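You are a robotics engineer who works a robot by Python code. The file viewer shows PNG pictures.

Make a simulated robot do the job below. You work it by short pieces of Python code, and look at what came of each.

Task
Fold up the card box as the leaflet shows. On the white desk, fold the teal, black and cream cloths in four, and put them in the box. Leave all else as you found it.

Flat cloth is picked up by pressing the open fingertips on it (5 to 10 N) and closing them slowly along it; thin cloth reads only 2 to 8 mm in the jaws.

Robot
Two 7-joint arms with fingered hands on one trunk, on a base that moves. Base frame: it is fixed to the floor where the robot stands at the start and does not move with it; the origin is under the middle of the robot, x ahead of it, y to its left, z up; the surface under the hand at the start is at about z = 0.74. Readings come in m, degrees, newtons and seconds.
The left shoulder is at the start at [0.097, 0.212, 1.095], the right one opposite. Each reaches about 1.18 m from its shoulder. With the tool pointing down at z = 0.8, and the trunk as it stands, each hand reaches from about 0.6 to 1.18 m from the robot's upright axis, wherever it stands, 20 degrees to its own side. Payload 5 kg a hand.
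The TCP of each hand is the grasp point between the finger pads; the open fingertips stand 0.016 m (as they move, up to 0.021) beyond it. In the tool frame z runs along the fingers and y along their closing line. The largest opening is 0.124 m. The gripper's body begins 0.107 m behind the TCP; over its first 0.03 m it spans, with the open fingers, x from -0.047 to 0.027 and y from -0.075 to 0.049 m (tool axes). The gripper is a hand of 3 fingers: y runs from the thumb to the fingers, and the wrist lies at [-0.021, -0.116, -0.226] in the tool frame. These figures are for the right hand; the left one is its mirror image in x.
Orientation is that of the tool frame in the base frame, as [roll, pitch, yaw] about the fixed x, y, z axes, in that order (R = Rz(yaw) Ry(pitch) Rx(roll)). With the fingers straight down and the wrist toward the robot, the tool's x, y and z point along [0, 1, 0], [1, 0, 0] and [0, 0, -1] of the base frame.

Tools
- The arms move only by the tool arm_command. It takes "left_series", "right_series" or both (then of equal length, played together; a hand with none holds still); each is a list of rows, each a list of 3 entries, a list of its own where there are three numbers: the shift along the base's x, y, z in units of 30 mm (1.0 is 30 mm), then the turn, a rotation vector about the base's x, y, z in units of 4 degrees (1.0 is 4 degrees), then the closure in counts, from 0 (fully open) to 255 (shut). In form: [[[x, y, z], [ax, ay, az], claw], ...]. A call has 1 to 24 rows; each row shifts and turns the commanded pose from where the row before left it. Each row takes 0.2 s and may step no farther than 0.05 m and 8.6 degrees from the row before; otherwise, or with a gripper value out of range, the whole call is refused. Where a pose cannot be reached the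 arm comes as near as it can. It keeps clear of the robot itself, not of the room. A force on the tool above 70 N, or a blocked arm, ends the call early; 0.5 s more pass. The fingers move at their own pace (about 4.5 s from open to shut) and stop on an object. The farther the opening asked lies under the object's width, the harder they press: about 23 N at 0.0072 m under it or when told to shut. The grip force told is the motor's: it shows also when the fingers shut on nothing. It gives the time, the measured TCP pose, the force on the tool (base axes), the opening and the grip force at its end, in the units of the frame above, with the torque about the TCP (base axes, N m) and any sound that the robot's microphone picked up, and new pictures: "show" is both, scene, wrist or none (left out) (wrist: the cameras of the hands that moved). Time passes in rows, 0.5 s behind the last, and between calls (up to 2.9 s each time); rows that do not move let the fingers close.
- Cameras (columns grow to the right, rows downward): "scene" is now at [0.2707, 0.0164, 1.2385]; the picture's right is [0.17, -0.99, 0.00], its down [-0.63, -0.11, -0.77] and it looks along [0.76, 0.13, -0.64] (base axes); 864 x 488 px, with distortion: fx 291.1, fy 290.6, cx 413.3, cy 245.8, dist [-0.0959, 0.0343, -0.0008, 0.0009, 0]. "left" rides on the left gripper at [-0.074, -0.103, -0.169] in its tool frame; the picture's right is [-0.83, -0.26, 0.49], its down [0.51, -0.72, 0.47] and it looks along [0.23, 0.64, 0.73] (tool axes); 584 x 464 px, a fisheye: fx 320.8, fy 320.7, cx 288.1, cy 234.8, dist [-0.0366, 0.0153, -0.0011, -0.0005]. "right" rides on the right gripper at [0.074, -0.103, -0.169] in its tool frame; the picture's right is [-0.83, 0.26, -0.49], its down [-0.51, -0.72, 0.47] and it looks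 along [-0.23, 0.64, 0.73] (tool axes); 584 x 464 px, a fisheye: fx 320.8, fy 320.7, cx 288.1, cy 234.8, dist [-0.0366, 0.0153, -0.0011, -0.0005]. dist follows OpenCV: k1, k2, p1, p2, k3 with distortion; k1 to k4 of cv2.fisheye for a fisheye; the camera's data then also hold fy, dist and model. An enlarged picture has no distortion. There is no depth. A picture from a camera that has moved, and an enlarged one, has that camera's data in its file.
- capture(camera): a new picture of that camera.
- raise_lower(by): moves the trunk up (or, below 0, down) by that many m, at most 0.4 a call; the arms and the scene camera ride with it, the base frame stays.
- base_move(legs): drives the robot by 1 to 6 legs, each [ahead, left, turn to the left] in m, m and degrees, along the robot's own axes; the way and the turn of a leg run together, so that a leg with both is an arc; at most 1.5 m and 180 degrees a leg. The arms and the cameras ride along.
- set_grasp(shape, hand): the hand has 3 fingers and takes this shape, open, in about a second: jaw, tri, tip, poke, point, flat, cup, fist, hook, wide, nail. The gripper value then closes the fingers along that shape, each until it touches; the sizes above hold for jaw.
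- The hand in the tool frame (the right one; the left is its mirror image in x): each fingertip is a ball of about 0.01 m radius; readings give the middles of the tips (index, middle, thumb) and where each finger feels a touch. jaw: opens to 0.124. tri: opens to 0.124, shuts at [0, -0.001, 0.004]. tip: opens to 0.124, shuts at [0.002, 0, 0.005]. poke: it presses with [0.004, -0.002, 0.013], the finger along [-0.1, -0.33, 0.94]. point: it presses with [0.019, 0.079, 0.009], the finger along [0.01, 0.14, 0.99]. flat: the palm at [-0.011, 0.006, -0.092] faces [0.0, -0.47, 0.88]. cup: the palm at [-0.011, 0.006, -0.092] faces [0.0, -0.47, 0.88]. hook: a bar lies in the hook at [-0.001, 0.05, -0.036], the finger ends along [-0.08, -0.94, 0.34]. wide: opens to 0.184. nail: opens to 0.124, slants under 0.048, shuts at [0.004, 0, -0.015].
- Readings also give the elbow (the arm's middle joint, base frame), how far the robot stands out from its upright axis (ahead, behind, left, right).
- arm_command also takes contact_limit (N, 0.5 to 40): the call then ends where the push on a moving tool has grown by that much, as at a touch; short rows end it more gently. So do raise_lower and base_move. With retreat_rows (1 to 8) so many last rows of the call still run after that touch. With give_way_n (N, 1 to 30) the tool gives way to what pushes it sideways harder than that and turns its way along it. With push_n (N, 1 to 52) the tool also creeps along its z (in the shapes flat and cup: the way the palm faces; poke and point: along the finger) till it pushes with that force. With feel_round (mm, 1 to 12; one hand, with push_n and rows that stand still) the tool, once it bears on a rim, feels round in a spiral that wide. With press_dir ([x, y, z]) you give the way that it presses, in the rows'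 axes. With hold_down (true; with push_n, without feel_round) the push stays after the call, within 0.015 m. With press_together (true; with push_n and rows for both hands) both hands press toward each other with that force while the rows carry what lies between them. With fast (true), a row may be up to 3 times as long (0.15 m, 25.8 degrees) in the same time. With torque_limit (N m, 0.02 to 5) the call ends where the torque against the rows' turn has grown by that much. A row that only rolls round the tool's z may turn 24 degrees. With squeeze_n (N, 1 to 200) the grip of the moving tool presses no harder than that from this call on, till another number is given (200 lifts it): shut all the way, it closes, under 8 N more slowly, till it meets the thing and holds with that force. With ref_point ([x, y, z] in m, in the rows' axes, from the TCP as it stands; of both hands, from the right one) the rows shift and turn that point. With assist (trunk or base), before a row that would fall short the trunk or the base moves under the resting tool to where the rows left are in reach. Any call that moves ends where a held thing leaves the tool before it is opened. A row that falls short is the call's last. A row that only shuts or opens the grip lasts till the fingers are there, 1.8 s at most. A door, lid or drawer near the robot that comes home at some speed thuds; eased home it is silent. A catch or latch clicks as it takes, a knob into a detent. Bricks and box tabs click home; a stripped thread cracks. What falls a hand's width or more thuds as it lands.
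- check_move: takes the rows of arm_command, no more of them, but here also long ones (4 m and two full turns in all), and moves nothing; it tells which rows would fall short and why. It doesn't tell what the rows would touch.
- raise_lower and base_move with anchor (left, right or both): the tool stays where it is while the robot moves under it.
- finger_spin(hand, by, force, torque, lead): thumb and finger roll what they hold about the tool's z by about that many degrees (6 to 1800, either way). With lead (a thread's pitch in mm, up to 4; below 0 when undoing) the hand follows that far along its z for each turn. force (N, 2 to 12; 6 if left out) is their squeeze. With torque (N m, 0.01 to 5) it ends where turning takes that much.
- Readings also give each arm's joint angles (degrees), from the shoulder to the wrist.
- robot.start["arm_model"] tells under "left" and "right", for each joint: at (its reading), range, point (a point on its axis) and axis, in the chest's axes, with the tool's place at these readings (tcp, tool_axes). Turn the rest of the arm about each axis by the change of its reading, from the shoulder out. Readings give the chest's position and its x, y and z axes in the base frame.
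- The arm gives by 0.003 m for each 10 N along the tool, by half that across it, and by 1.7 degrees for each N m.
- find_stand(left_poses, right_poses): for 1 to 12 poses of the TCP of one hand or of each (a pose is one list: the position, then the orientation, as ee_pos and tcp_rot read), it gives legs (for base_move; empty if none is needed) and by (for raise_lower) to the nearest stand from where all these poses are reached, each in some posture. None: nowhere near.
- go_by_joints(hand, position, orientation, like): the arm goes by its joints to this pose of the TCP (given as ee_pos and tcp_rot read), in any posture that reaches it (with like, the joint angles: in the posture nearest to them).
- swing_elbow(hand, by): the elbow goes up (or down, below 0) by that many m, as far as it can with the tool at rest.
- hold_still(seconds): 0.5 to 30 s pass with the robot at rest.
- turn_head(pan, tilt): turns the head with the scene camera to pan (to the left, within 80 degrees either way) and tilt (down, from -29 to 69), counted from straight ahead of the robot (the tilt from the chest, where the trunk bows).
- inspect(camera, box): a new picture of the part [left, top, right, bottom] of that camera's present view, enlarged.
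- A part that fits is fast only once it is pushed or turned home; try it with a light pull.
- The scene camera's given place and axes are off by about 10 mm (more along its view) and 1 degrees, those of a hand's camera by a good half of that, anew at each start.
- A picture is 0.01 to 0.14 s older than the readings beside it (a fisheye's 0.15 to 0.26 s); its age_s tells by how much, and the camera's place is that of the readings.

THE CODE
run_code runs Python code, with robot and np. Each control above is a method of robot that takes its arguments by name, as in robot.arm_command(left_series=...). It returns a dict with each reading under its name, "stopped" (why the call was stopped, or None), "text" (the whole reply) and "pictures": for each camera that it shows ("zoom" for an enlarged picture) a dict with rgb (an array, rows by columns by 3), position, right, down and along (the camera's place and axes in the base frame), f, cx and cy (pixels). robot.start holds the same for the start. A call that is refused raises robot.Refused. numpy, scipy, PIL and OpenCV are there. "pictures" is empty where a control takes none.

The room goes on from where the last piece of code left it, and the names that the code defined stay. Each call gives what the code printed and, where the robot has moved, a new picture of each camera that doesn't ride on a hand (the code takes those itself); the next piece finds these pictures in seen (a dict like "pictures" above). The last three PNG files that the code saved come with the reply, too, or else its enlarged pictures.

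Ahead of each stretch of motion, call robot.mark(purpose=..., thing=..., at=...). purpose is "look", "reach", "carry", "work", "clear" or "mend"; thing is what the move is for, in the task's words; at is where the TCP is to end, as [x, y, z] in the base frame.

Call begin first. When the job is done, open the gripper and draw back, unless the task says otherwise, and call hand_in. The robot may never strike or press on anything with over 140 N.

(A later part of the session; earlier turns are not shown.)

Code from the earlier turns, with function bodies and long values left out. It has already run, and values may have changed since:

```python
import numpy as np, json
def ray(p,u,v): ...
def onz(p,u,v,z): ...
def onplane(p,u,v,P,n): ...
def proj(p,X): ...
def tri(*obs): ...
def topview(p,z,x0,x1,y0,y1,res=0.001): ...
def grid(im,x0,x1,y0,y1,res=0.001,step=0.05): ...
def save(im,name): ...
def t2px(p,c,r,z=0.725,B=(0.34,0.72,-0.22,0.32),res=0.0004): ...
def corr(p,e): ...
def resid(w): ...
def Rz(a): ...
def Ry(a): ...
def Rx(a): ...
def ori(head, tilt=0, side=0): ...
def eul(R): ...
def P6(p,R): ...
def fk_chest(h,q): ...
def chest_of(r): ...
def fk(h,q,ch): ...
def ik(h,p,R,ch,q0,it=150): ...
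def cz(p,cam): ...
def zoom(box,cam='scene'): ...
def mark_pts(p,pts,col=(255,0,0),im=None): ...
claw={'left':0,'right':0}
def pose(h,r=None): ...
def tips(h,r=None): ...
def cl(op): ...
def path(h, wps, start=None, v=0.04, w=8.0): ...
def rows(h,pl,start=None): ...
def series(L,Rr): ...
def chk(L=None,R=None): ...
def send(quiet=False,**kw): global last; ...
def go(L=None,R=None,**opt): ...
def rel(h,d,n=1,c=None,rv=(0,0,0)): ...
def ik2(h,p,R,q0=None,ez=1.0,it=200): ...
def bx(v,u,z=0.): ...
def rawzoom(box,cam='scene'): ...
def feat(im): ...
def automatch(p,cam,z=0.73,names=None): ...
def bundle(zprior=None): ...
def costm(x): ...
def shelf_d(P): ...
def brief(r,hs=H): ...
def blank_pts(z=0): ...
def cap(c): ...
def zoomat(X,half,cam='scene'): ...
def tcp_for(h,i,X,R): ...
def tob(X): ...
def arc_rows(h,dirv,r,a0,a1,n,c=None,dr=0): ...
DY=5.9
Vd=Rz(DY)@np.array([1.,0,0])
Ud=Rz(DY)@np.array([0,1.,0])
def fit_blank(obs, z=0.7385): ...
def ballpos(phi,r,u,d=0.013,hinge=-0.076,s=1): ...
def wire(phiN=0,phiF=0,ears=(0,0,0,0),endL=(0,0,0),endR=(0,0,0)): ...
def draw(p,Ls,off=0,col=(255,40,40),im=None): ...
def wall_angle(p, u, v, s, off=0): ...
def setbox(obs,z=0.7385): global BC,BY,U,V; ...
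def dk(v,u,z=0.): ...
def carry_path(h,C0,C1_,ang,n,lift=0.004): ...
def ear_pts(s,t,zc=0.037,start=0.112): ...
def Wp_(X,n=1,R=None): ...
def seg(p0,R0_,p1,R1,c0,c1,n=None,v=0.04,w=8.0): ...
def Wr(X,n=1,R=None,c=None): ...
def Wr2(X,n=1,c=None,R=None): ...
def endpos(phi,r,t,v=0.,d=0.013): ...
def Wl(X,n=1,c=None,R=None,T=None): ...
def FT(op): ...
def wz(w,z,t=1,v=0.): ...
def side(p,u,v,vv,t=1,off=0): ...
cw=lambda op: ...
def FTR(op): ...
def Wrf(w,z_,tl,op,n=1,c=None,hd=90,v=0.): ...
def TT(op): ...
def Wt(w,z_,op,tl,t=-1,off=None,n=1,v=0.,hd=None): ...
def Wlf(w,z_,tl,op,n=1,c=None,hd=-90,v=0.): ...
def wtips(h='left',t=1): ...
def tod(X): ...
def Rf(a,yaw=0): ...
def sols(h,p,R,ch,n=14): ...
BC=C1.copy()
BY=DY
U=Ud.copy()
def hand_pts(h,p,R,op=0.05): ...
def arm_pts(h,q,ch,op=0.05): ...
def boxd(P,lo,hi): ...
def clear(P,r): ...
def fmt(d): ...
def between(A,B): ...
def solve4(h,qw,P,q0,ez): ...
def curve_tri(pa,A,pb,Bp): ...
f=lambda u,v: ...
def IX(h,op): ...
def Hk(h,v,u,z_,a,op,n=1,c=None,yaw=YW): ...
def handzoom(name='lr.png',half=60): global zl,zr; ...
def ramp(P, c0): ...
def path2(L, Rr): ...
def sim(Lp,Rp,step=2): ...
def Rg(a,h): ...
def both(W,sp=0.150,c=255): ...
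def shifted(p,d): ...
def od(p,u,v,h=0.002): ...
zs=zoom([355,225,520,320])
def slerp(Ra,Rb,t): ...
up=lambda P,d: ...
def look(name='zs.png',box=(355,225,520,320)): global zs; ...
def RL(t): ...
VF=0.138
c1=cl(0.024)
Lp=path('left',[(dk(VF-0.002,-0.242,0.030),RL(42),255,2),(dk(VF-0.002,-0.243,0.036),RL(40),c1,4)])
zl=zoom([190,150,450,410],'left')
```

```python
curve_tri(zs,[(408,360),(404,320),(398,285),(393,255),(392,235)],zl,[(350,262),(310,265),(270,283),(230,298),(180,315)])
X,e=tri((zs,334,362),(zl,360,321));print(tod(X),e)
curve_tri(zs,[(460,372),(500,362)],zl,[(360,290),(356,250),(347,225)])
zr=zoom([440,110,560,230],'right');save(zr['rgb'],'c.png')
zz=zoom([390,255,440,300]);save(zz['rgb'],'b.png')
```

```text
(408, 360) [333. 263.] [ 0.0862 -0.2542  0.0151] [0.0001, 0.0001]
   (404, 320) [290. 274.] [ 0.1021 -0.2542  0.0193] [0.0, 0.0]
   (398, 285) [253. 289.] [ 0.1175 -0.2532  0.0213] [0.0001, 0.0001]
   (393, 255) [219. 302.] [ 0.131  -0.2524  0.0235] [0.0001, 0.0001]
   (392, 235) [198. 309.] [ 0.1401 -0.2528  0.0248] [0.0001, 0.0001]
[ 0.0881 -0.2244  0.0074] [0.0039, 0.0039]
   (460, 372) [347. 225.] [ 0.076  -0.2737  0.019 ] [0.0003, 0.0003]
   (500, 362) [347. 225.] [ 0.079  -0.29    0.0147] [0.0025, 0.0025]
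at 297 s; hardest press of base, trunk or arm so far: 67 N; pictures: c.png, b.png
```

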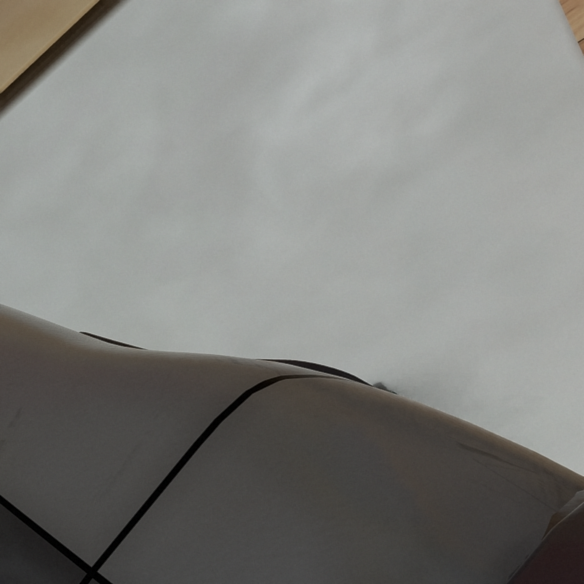

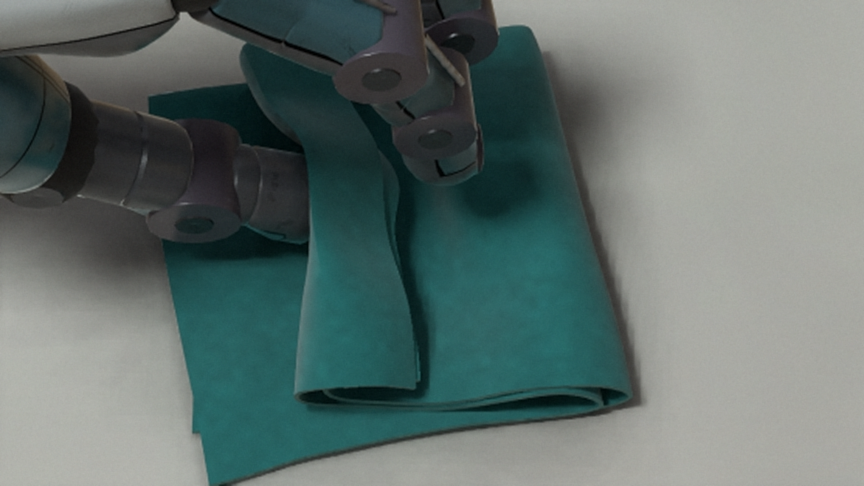

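```python
op=0.0244
def byT(u,z_,t,n=1,v=VF-0.002,c=None,op=op): R=RL(t);return (dk(v,u,z_)-R@TT(op),R,c,n)
def byF(u,z_,t,n=1,v=VF,c=None,op=op): R=RL(t);return (dk(v,u,z_)-R@FT(op),R,c,n)
Lp=path('left',[byT(-0.2267,0.0188,22,3),byT(-0.2267,0.0195,5,3),byF(-0.245,0.022,4,2),byF(-0.215,0.025,4,2),byF(-0.185,0.030,4,2),byF(-0.165,0.05,4,2)])
sim(Lp,None)
robot.mark(purpose='work',thing='teal cloth: smooth out the turned edge',at=list(Lp[-1][0]))
r=go(Lp,None)
zl=zoom([150,130,410,390],'left');save(zl['rgb'],'a.png')
look('b.png',(365,235,470,310))
```

```text
{'l_desk': 0.008, 'l_box': 0.095} between 0.244 margin 34 {'left': [93.0, 51.0, -88.0, 102.0, 101.0, -44.0, -47.0], 'right': [106.0, 63.0, -99.0, 111.0, 41.0, -40.0, -117.0]}
t 300.2 stopped: None
left [0.4526, 0.1835, 0.791] [175.7, -0.2, 6.0] F [-0.2, 0.1, 0.2] op 0.0248 g 0.1 elb [0.1821, 0.6361, 1.139] q [97.5, 51.3, -94.5, 102.2, 104.1, -40.9, -47.7]
at 301 s; hardest press of base, trunk or arm so far: 67 N; pictures: scene, a.png, b.png
```

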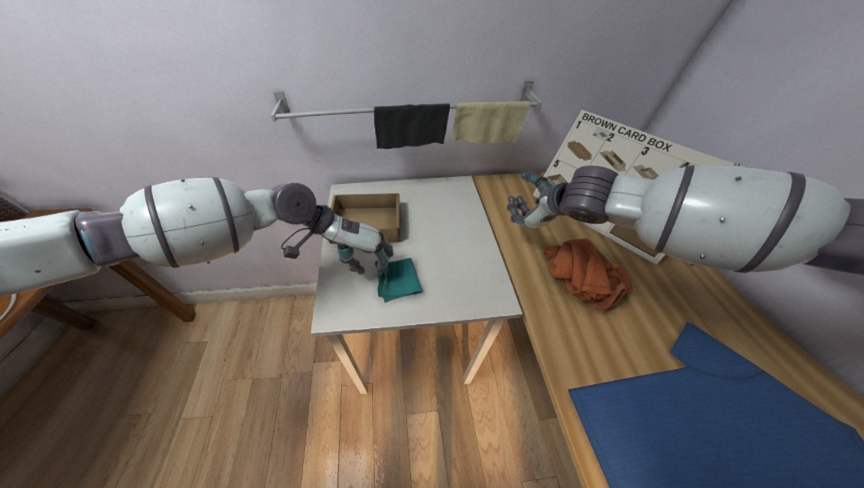

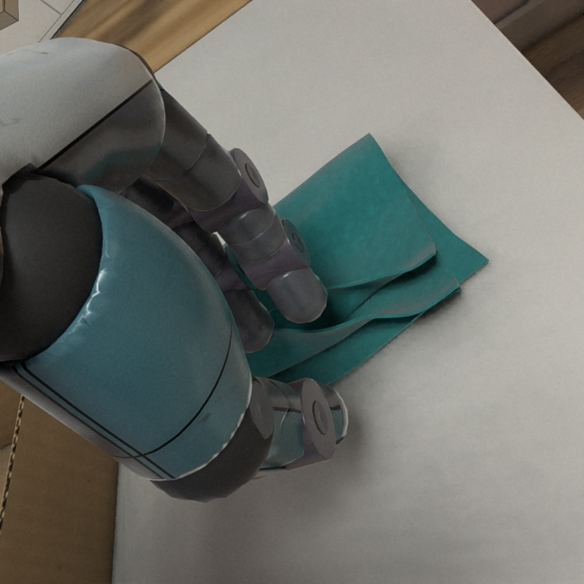

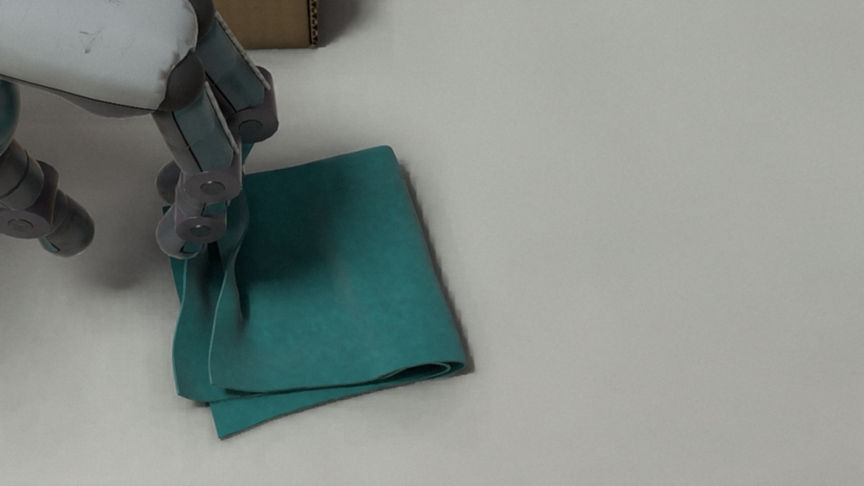

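```python
zz=zoom([368,250,428,305]);save(zz['rgb'],'b.png')
zl=zoom([245,215,385,335],'left');save(zl['rgb'],'a.png')
r_=cap('right');save(r_['rgb'],'c.png')
```

```text
at 301 s; hardest press of base, trunk or arm so far: 67 N; pictures: b.png, a.png, c.png
```

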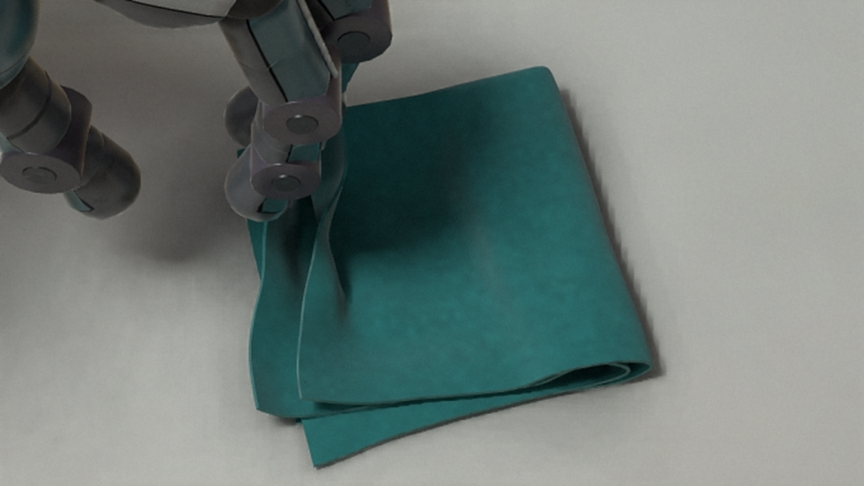

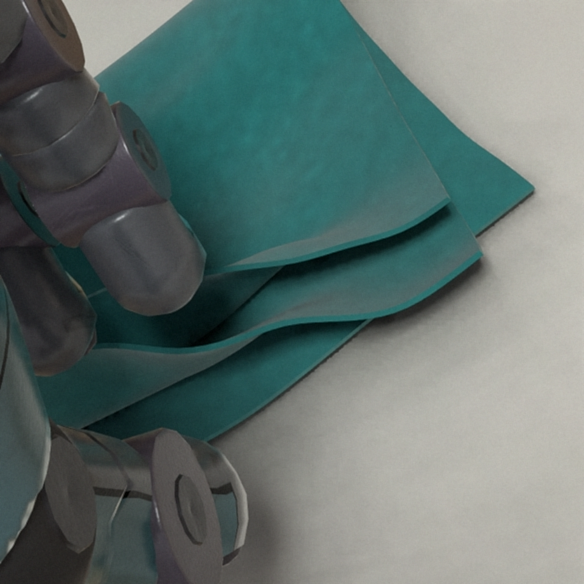

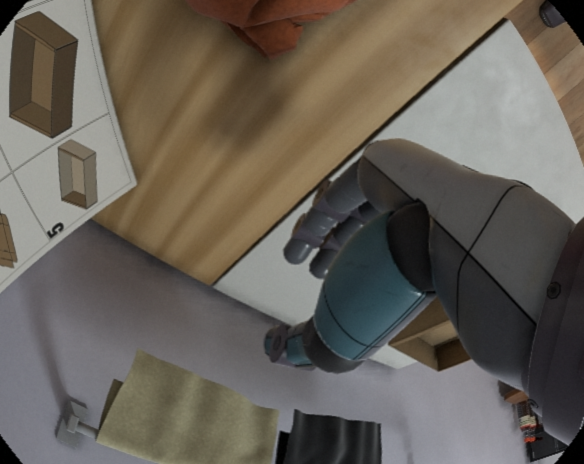

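```python
Lp=path('left',[(dk(0.138,-0.145,0.082),RL(3),cl(0.02),2),(dk(0.145,-0.19,0.088),RL(0),cl(0.016),2),(dk(0.15,-0.235,0.07),RL(-3),cl(0.016),2)])
robot.mark(purpose='reach',thing='teal cloth',at=list(Lp[-1][0]))
r=go(Lp,None)
zz=zoom([368,245,438,305]);save(zz['rgb'],'b.png')
zl=zoom([230,250,420,440],'left');save(zl['rgb'],'a.png')
```

```text
t 302.5 stopped: None
left [0.4772, 0.0956, 0.8059] [-176.7, 0.2, 5.8] F [0.0, 0.3, 0.1] op 0.0153 g 0.0 elb [0.2581, 0.5581, 1.1551] q [103.8, 38.8, -98.3, 98.3, 95.1, -45.3, -31.4]
at 303 s; hardest press of base, trunk or arm so far: 67 N; pictures: scene, b.png, a.png
```

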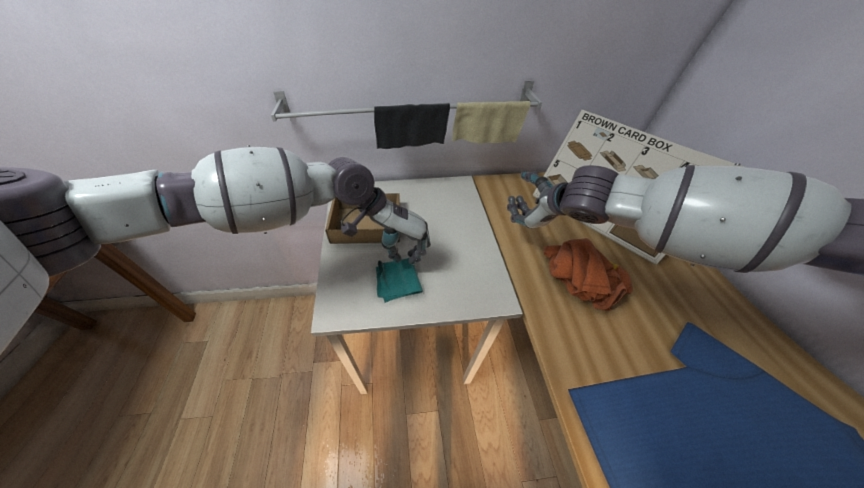

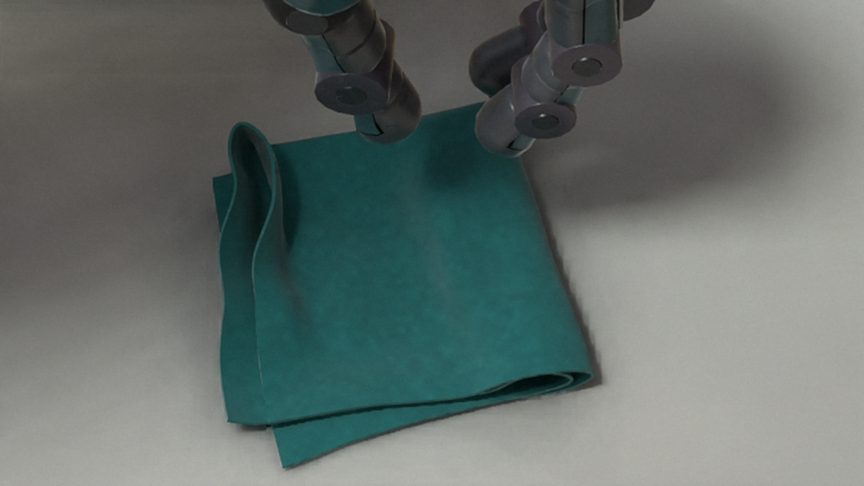

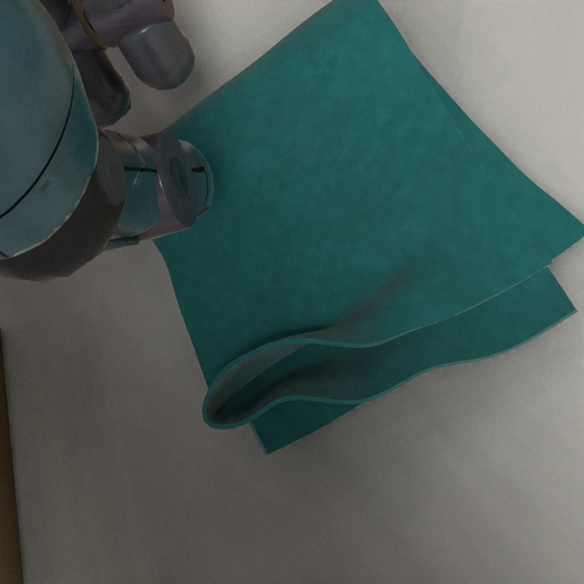

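```python
for n,a,b in(('flap top',(240,123),(205,415)),('bottom far corner',(214,177),(267,453)),('layer3 near',(228,421),(577,311)),('flap mid',(277,180),(290,338))):
    X,e=tri((zz,*a),(zl,*b));print(n,tod(X).round(4),e)
print('far edge',od(zz,280,145,0.012),od(zz,350,131,0.012),od(zz,470,104,0.012),'spine',od(zz,592,376,0.006),od(zz,545,230,0.006),'near corners',od(zz,283,468),od(zz,265,425,0.008))
```

```text
flap top [ 0.1758 -0.1666  0.0337] [0.0029, 0.0029]
bottom far corner [ 0.1697 -0.1553  0.0134] [0.0032, 0.0032]
layer3 near [ 0.0759 -0.1583  0.0134] [0.0031, 0.0031]
flap mid [ 0.1442 -0.1764  0.0412] [0.0054, 0.0054]
far edge [ 0.184  -0.1806] [ 0.1878 -0.2048] [ 0.1956 -0.2468] spine [ 0.0868 -0.2769] [ 0.1445 -0.2678] near corners [ 0.0653 -0.1772] [ 0.0776 -0.1724]
at 303 s; hardest press of base, trunk or arm so far: 67 N; pictures: none, as the robot has not moved
```

```python
Rk=ori(DY-81,-4);dirk=-Rk[:,1]*[1,1,0];dirk/=np.linalg.norm(dirk)
pk=dk(0.176,-0.218,0.024)
robot.mark(purpose='work',thing='teal cloth: smooth the corner down',at=list(pk+dirk*0.026))
r=go(path('left',[(pk+[0,0,0.018],Rk,cl(0.016),2),(pk,Rk,cl(0.016),2)]),None)
c0=claw['left'];c1=cl(0.068);N=10
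rw=rel('left',[0,0,0],3,c0)
for k in range(1,N+1): rw+=rel('left',dirk*0.026/N,1,int(c0+(c1-c0)*k/N))
rw+=rel('left',[0,0,0],1,c1)
r=send(left_series=rw,push_n=5)
print([tod(x).round(4) for x in tips('left')])
zz=zoom([358,240,438,305]);save(zz['rgb'],'b.png')
zl=zoom([230,200,440,410],'left');save(zl['rgb'],'a.png')
```

```text
t 303.7 stopped: None
left [0.5022, 0.1137, 0.7602] [-176.0, 0.0, 15.0] F [0.1, -0.1, 0.2] op 0.0153 g 0.2 elb [0.2528, 0.5568, 1.1362] q [101.1, 38.7, -99.4, 94.7, 88.8, -41.1, -23.2]
t 307.0 stopped: None
left [0.4946, 0.1395, 0.7545] [-176.4, 0.0, 15.0] F [-0.1, 1.3, 4.8] op 0.068 g 0.1 elb [0.2371, 0.5771, 1.132] q [99.9, 41.6, -98.7, 95.9, 89.5, -40.7, -25.8]
[array([ 0.1701, -0.2405,  0.0104]), array([ 0.1945, -0.2314,  0.0104]), array([ 0.1656, -0.1488,  0.018 ])]
at 307 s; hardest press of base, trunk or arm so far: 67 N; pictures: scene, b.png, a.png
```

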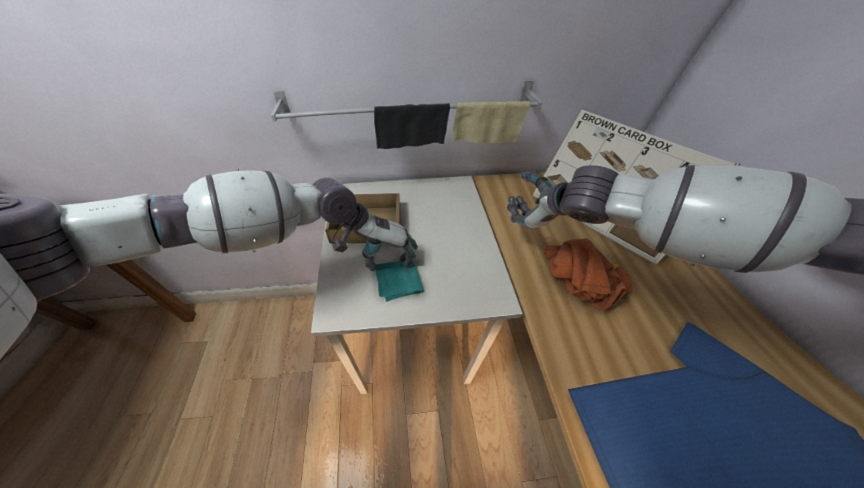

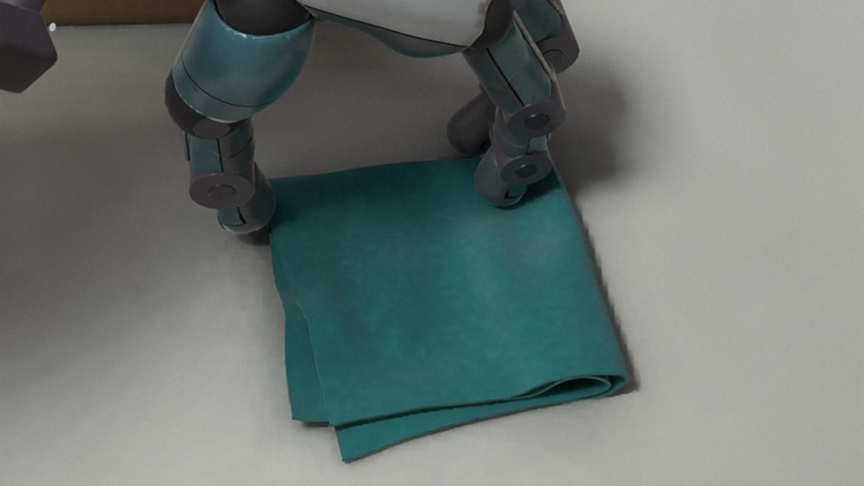

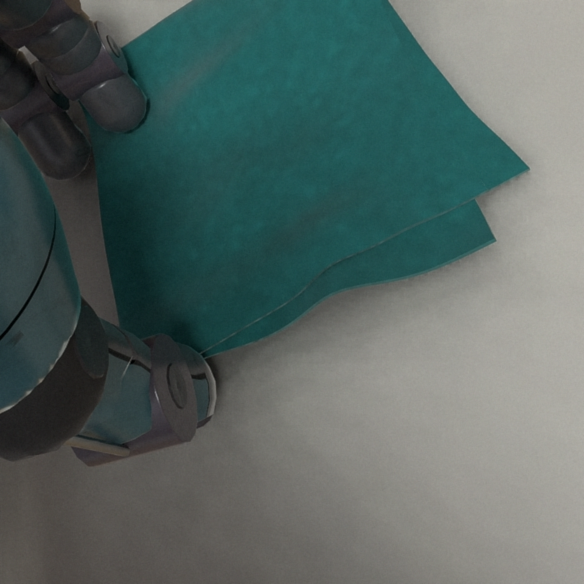

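```python
sA=od(zz,627,380,0.006);sB=od(zz,565,190,0.006);print('scene spine',sA,sB)
l=cap('left');save(l['rgb'],'l.png')
Rk=ori(DY-81,-1)
ps=dk(0.139,-0.2555,0.04)
p,R=pose('left')
Lp=path('left',[(p+[0,0,0.025],R,cl(0.05),2),(dk(0.147,-0.24,0.048),Rk,cl(0.031),3),(ps,Rk,cl(0.031),2)])
robot.mark(purpose='reach',thing='teal cloth: folded edge',at=list(ps-[0,0,0.022]))
r=go(Lp,None)
print([tod(x).round(4) for x in tips('left')])
zz=zoom([368,245,448,305]);save(zz['rgb'],'b.png')
zl=zoom([200,170,440,410],'left');save(zl['rgb'],'a.png')
```

```text
scene spine [ 0.0879 -0.281 ] [ 0.1714 -0.2678]
t 308.9 stopped: None
left [0.469, 0.0731, 0.7747] [-178.6, 0.0, 15.1] F [0.1, 0.3, 0.0] op 0.0315 g 0.1 elb [0.254, 0.555, 1.133] q [100.9, 38.4, -99.0, 100.7, 82.5, -39.3, -14.4]
[array([ 0.1357, -0.2816,  0.0332]), array([ 0.1588, -0.278 ,  0.0332]), array([ 0.1356, -0.2296,  0.0348])]
at 309 s; hardest press of base, trunk or arm so far: 67 N; pictures: scene, l.png, b.png, a.png
```

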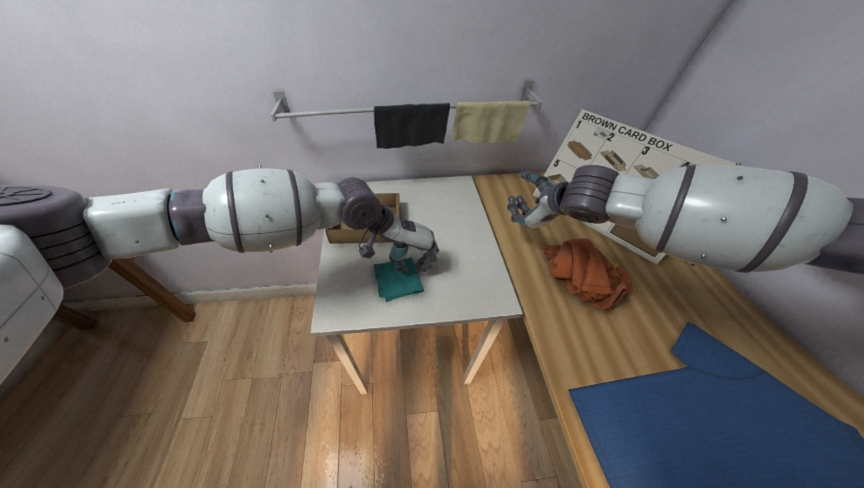

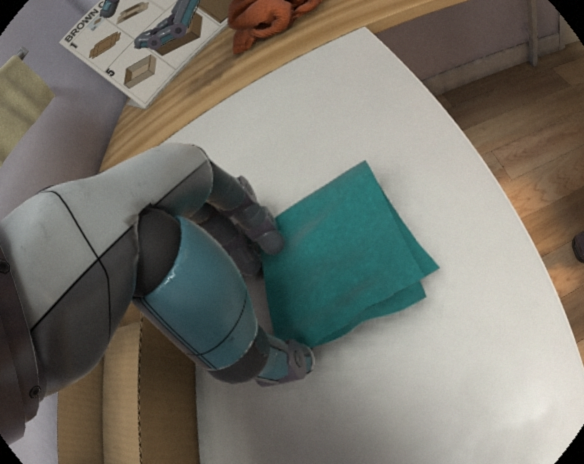

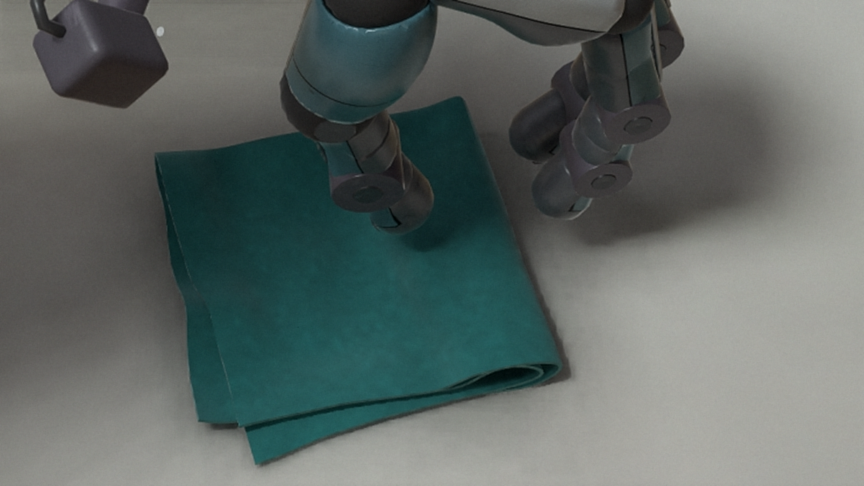

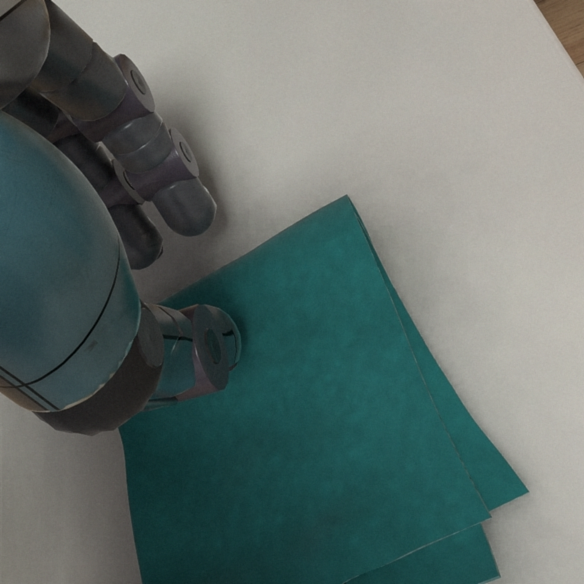

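```python
sp_=od(zl,230,263,0.005);print('spine (left cam)',sp_,od(zl,346,195,0.005))
def pinch(du,dv=0.,dz=-0.014,close=0.0155,push=7,N=8,roll=0):
    p,R=pose('left');d=-R[:,1]*[1,1,0];d/=np.linalg.norm(d)
    send(left_series=rel('left',Ud*du+Vd*dv+[0,0,dz],2),quiet=True)
    c0=claw['left'];rw=rel('left',[0,0,0],4,c0,-R[:,0]*roll)
    for k in range(1,N+1): rw+=rel('left',d*close/N,1,int(c0+(255-c0)*k/N))
    rw+=rel('left',[0,0,0],2,255)
    return send(left_series=rw,push_n=push,squeeze_n=15)
du=(sp_[1]-0.0145)-tod(tips('left')[0])[1];print(du)
robot.mark(purpose='work',thing='teal cloth: pinch the folded edge',at=list(pose('left')[0]-[0,0,0.024]))
r=pinch(np.clip(du,-0.006,0.006),dv=-0.002,dz=-0.018,close=0.014)
print([tod(x).round(4) for x in tips('left')])
zz=zoom([368,245,448,305]);save(zz['rgb'],'b.png')
zl=zoom([200,170,440,410],'left');save(zl['rgb'],'a.png')
```

```text
spine (left cam) [ 0.1348 -0.2697] [ 0.0847 -0.2796]
-0.0025846747436966133
t 313.0 stopped: None
left [0.4626, 0.0825, 0.7505] [-178.8, 0.1, 15.0] F [0.2, -2.1, 7.6] op 0.0084 g 14.9 elb [0.2461, 0.5601, 1.119] q [98.5, 39.1, -98.9, 100.1, 81.7, -37.9, -16.0]
   left_mean force : [0.04, -1.99, 8.09]
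   left_touch : [[-0.0147, 0.013, 0.015], None, None]
   right_mean force : [-0.18, -0.28, -0.08]
[array([ 0.1289, -0.2587,  0.0097]), array([ 0.1518, -0.2544,  0.0092]), array([ 0.1315, -0.2377,  0.0134])]
at 313 s; hardest press of base, trunk or arm so far: 67 N; pictures: scene, b.png, a.png
```

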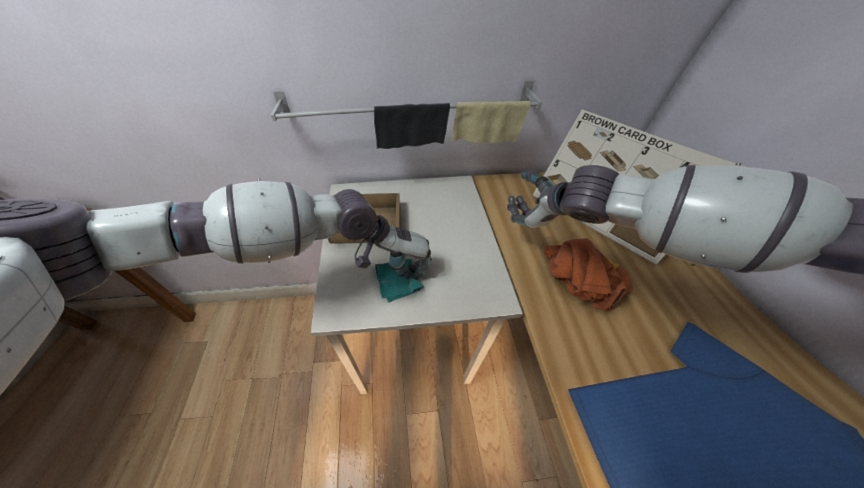

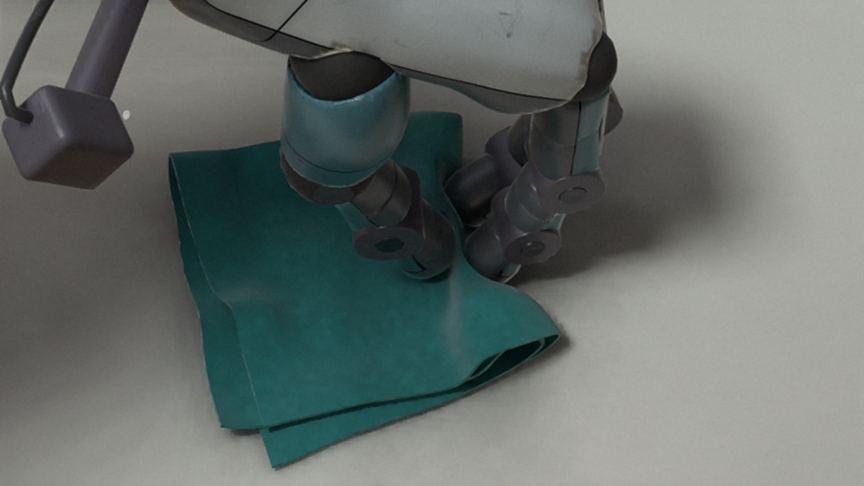

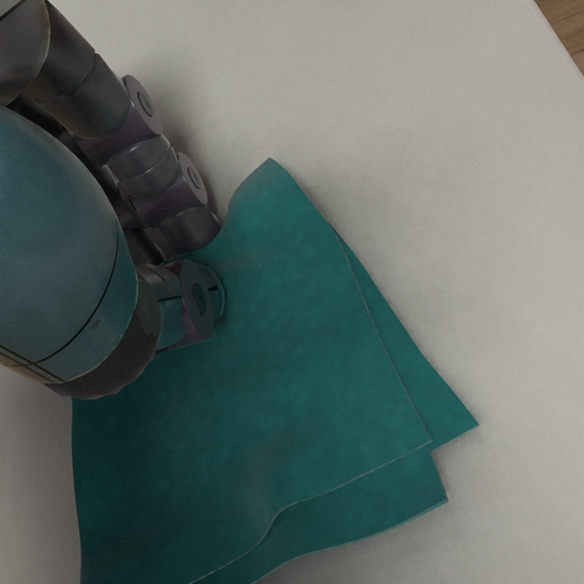

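```python
Rb=ori(BY-90,0)
Lp=path('left',[(dk(0.130,-0.243,0.045),Rk,255,2),(dk(0.127,-0.222,0.09),Rk,255,2),(dk(0.13,-0.195,0.135),slerp(Rk,Rb,0.2),255,2),(dk(0.17,-0.16,0.175),slerp(Rk,Rb,0.5),255,2)])
robot.mark(purpose='carry',thing='teal cloth',at=list(bx(0,-0.02,0.03)))
r=go(Lp,None)
zz=zoomat(pose('left')[0]-[0,0,0.04],40);save(zz['rgb'],'b.png')
zl=zoom([150,130,410,390],'left');save(zl['rgb'],'a.png')
```

```text
t 315.3 stopped: None
left [0.489, 0.1732, 0.9079] [-179.2, -0.4, 7.8] F [-0.1, 0.2, 0.1] op 0.0065 g 14.5 elb [0.2091, 0.6228, 1.1878] q [106.6, 49.0, -90.5, 102.9, 101.9, -52.4, -35.8]
at 316 s; hardest press of base, trunk or arm so far: 67 N; pictures: scene, b.png, a.png
```

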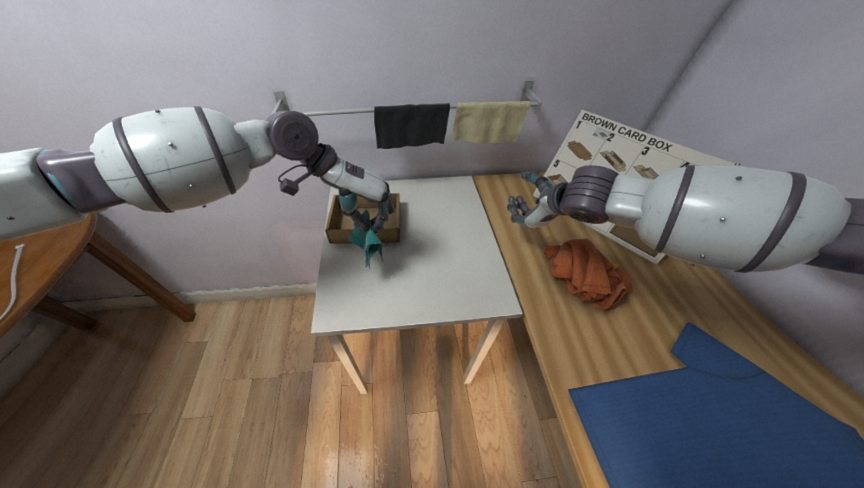

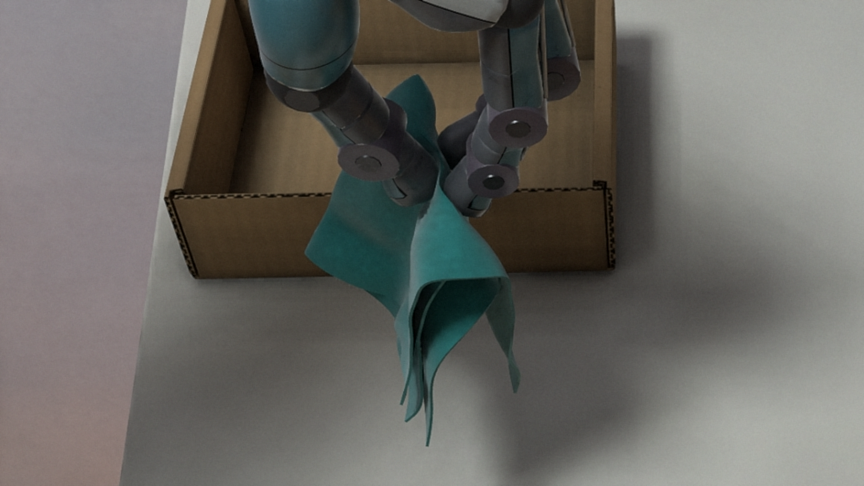

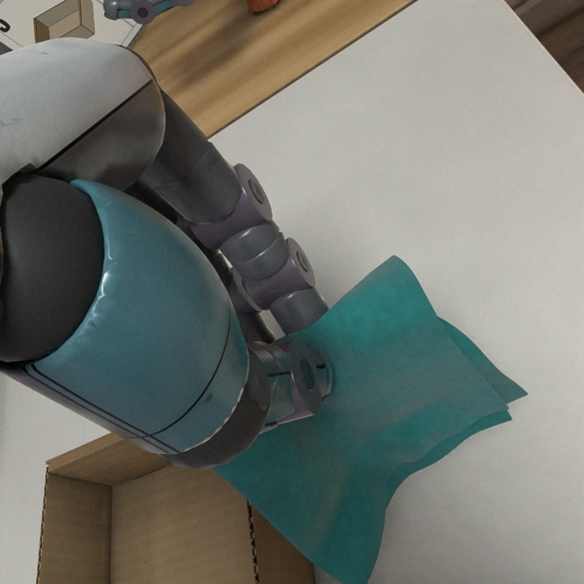

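```python
p=pose('left')[0]
for n,a,b in(('near low',(428,446),(527,394)),('near 2',(408,421),(511,419)),('spine near',(508,277),(398,256))):
    X,e=tri((zz,*a),(zl,*b));print(n,(Rz(-7.8+90-90-DY)@(X-p)).round(4),(tob(X)-tob(p)).round(4),e)
l=cap('left');save(l['rgb'],'l.png')
zl2=zoom([250,300,400,450],'left');save(zl2['rgb'],'a.png')
save(draw(zz,wire(90,90,(90,90,90,90),(90,90,90),(90,90,90))),'b.png')
```

```text
near low [-0.0554  0.0211 -0.0963] [-0.0586  0.0089 -0.0963] [0.002, 0.002]
near 2 [-0.0441  0.0275 -0.0925] [-0.049   0.0175 -0.0925] [0.0022, 0.0022]
spine near [-0.0466 -0.0196 -0.0143] [-0.0414 -0.0291 -0.0143] [0.0034, 0.0034]
at 317 s; hardest press of base, trunk or arm so far: 67 N; pictures: l.png, a.png, b.png
```

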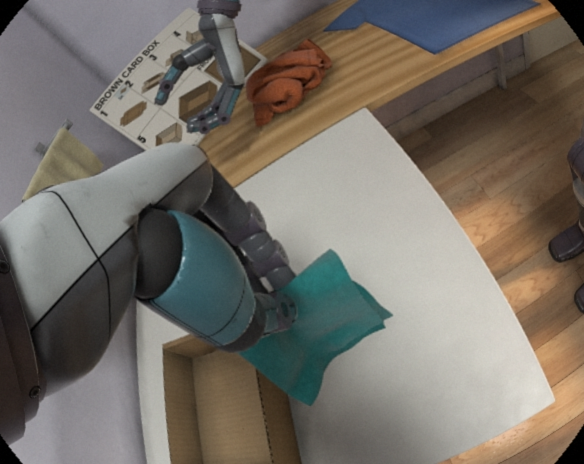

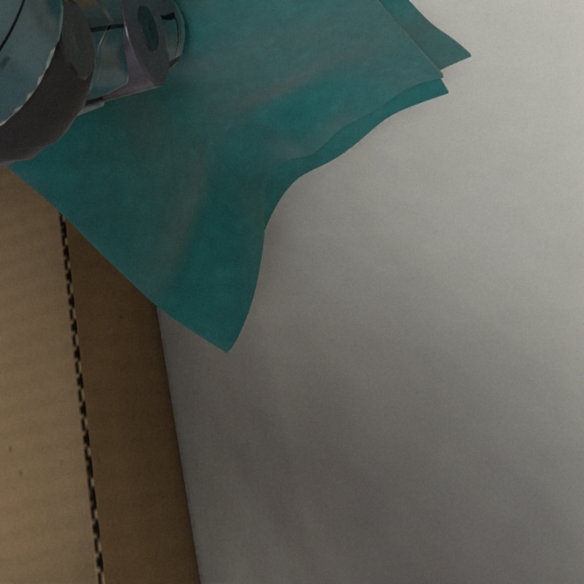

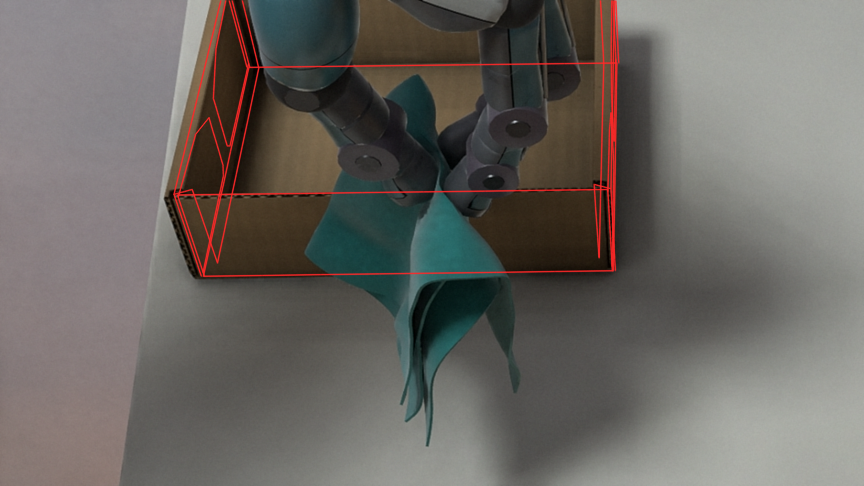

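```python
def lay_in(z0=0.,u0=0.05,u1=-0.034,v=0.002,Lh=0.096):
    W=[(bx(-0.08,u0-0.01,0.178),Rb,255,3),(bx(v,u0,0.172),Rb,255,3),(bx(v,u0,z0+Lh+0.012),ori(BY-90,-4),255,3)]
    for f,h in((0.13,0.96),(0.42,0.78),(0.70,0.58),(0.89,0.40),(1.0,0.27)):
        W.append((bx(v,u0+(u1-u0)*f,z0+Lh*h),ori(BY-90,-6),255,2))
    return W
Lp=path('left',lay_in());sim(Lp,None)
r=go(Lp,None)
zz=zoomat(bx(0,0,0.03),32);save(zz['rgb'],'b.png')
zl=zoom([190,170,450,430],'left');save(zl['rgb'],'a.png')
```

```text
{'l_desk': 0.012, 'l_box': -0.013, 'l_rail': 0.048} between 0.309 margin 45 {'left': [97.0, 26.0, -83.0, 55.0, 106.0, -64.0, -68.0], 'right': [106.0, 63.0, -99.0, 111.0, 42.0, -40.0, -117.0]}
t 321.0 stopped: None
left [0.6662, 0.1821, 0.7651] [-174.1, 0.2, 1.5] F [0.2, 0.1, 0.4] op 0.0065 g 15.3 elb [0.3009, 0.4611, 1.1159] q [99.6, 25.8, -89.4, 55.4, 111.1, -61.6, -69.0]
at 321 s; hardest press of base, trunk or arm so far: 67 N; pictures: scene, b.png, a.png
```

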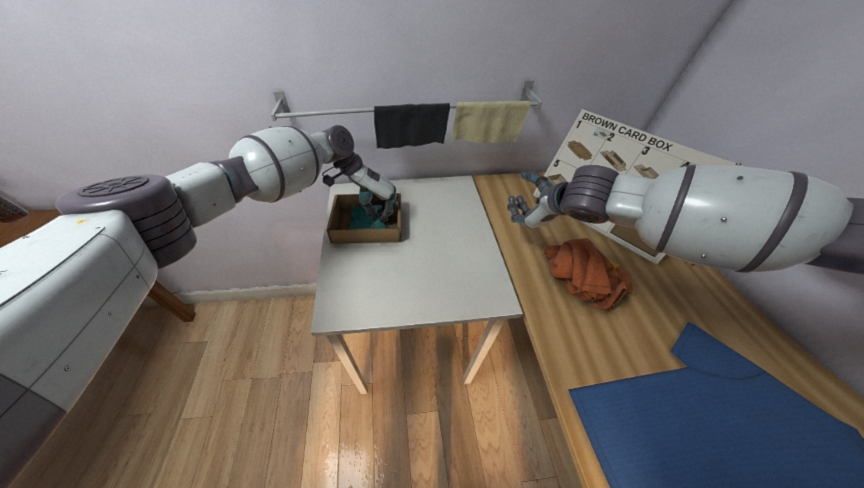

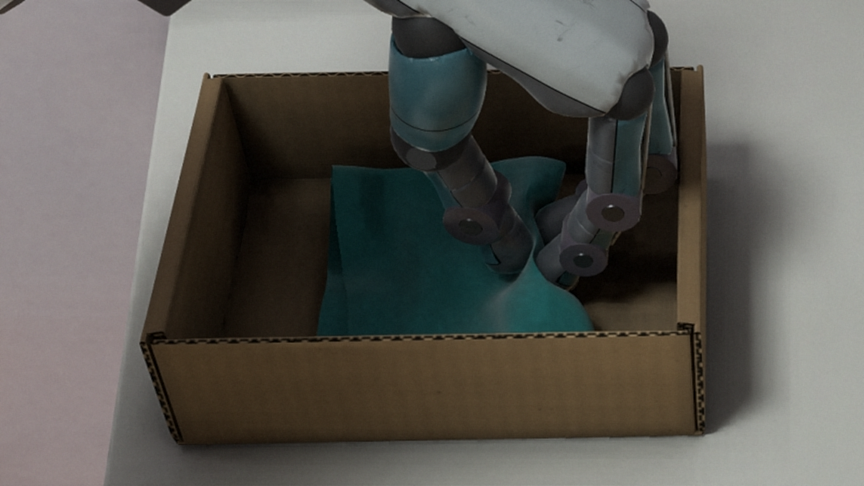

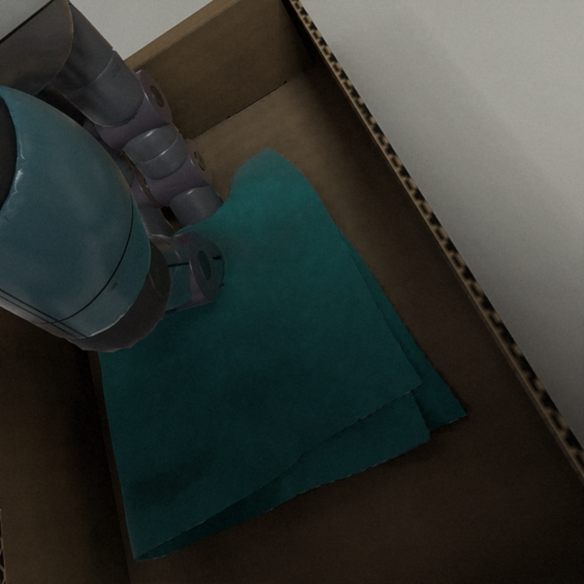

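```python
p,R=pose('left')
Lp=path('left',[(p+U*0.006+[0,0,0.001],R,cl(0.02),3),(p+U*0.012+[0,0,0.03],R,cl(0.03),2),(p+U*0.015+[0,0,0.075],R,cl(0.045),2),(dk(0.33,-0.17,0.15),slerp(R,Rg(36,'left'),0.12),cl(0.048),2)])
robot.mark(purpose='clear',thing='teal cloth',at=list(Lp[-1][0]))
r=go(Lp,None)
zz=zoomat(bx(0,0,0.03),32);save(zz['rgb'],'b.png')
l=cap('left');zl=zoomat(bx(0,0,0.0),90,'left');save(zl['rgb'],'a.png')
```

```text
t 323.3 stopped: None
left [0.6495, 0.1774, 0.8866] [-162.9, -10.6, -5.7] F [0.6, -0.5, 0.3] op 0.046 g 0.0 elb [0.297, 0.509, 1.2061] q [111.9, 32.0, -95.8, 76.9, 97.9, -60.6, -55.6]
at 323 s; hardest press of base, trunk or arm so far: 67 N; pictures: scene, b.png, a.png
```

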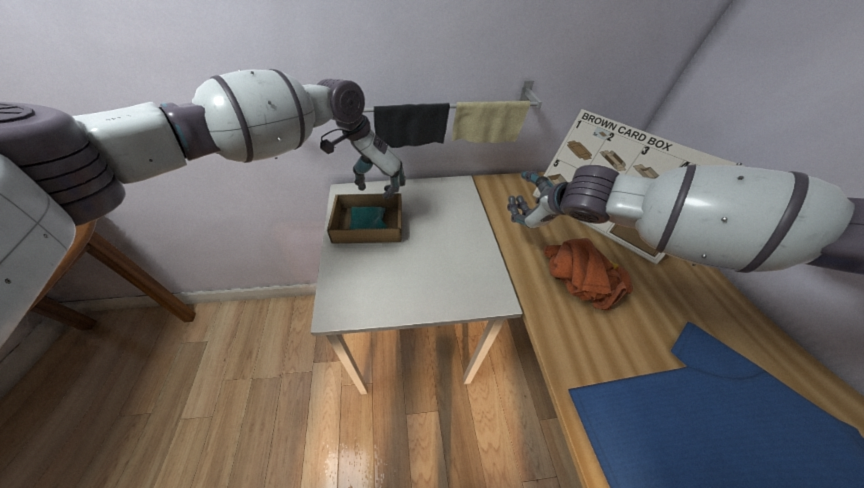

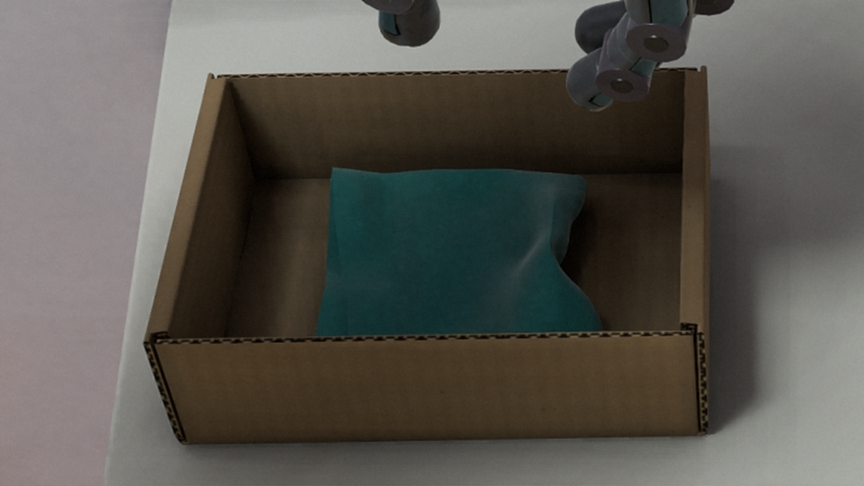

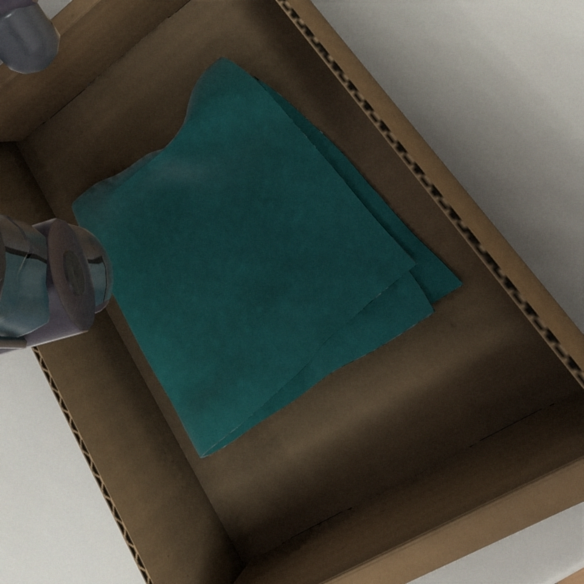

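```python
def bright(im,g=2.0): return np.clip(255*(im/255.)**(1/g),0,255).astype(np.uint8)
za=zoomat(bx(-0.03,0.035,0.005),40,'left');zb_=zoomat(bx(0.0,-0.045,0.01),45,'left')
save(np.hstack([bright(za['rgb']),bright(zb_['rgb'])]),'a.png')
zz2=zoomat(bx(0,-0.01,0.01),15);save(bright(zz2['rgb']),'b.png')
setbox([(zz,183,443,(-0.0775,0.104)),(zz,703,436,(-0.0775,-0.104))],z=0.7375);BC[2]=0.7385
X,e=tri((zz,553,243),(zl,165,150));print(tob(X),e)
```

```text
fit [0.6649 0.213 ] 1.4681859509302113 res mm [1.1 1.1]
[-0.0036 -0.0402  0.0325] [0.0026, 0.0026]
at 323 s; hardest press of base, trunk or arm so far: 67 N; pictures: a.png, b.png
```

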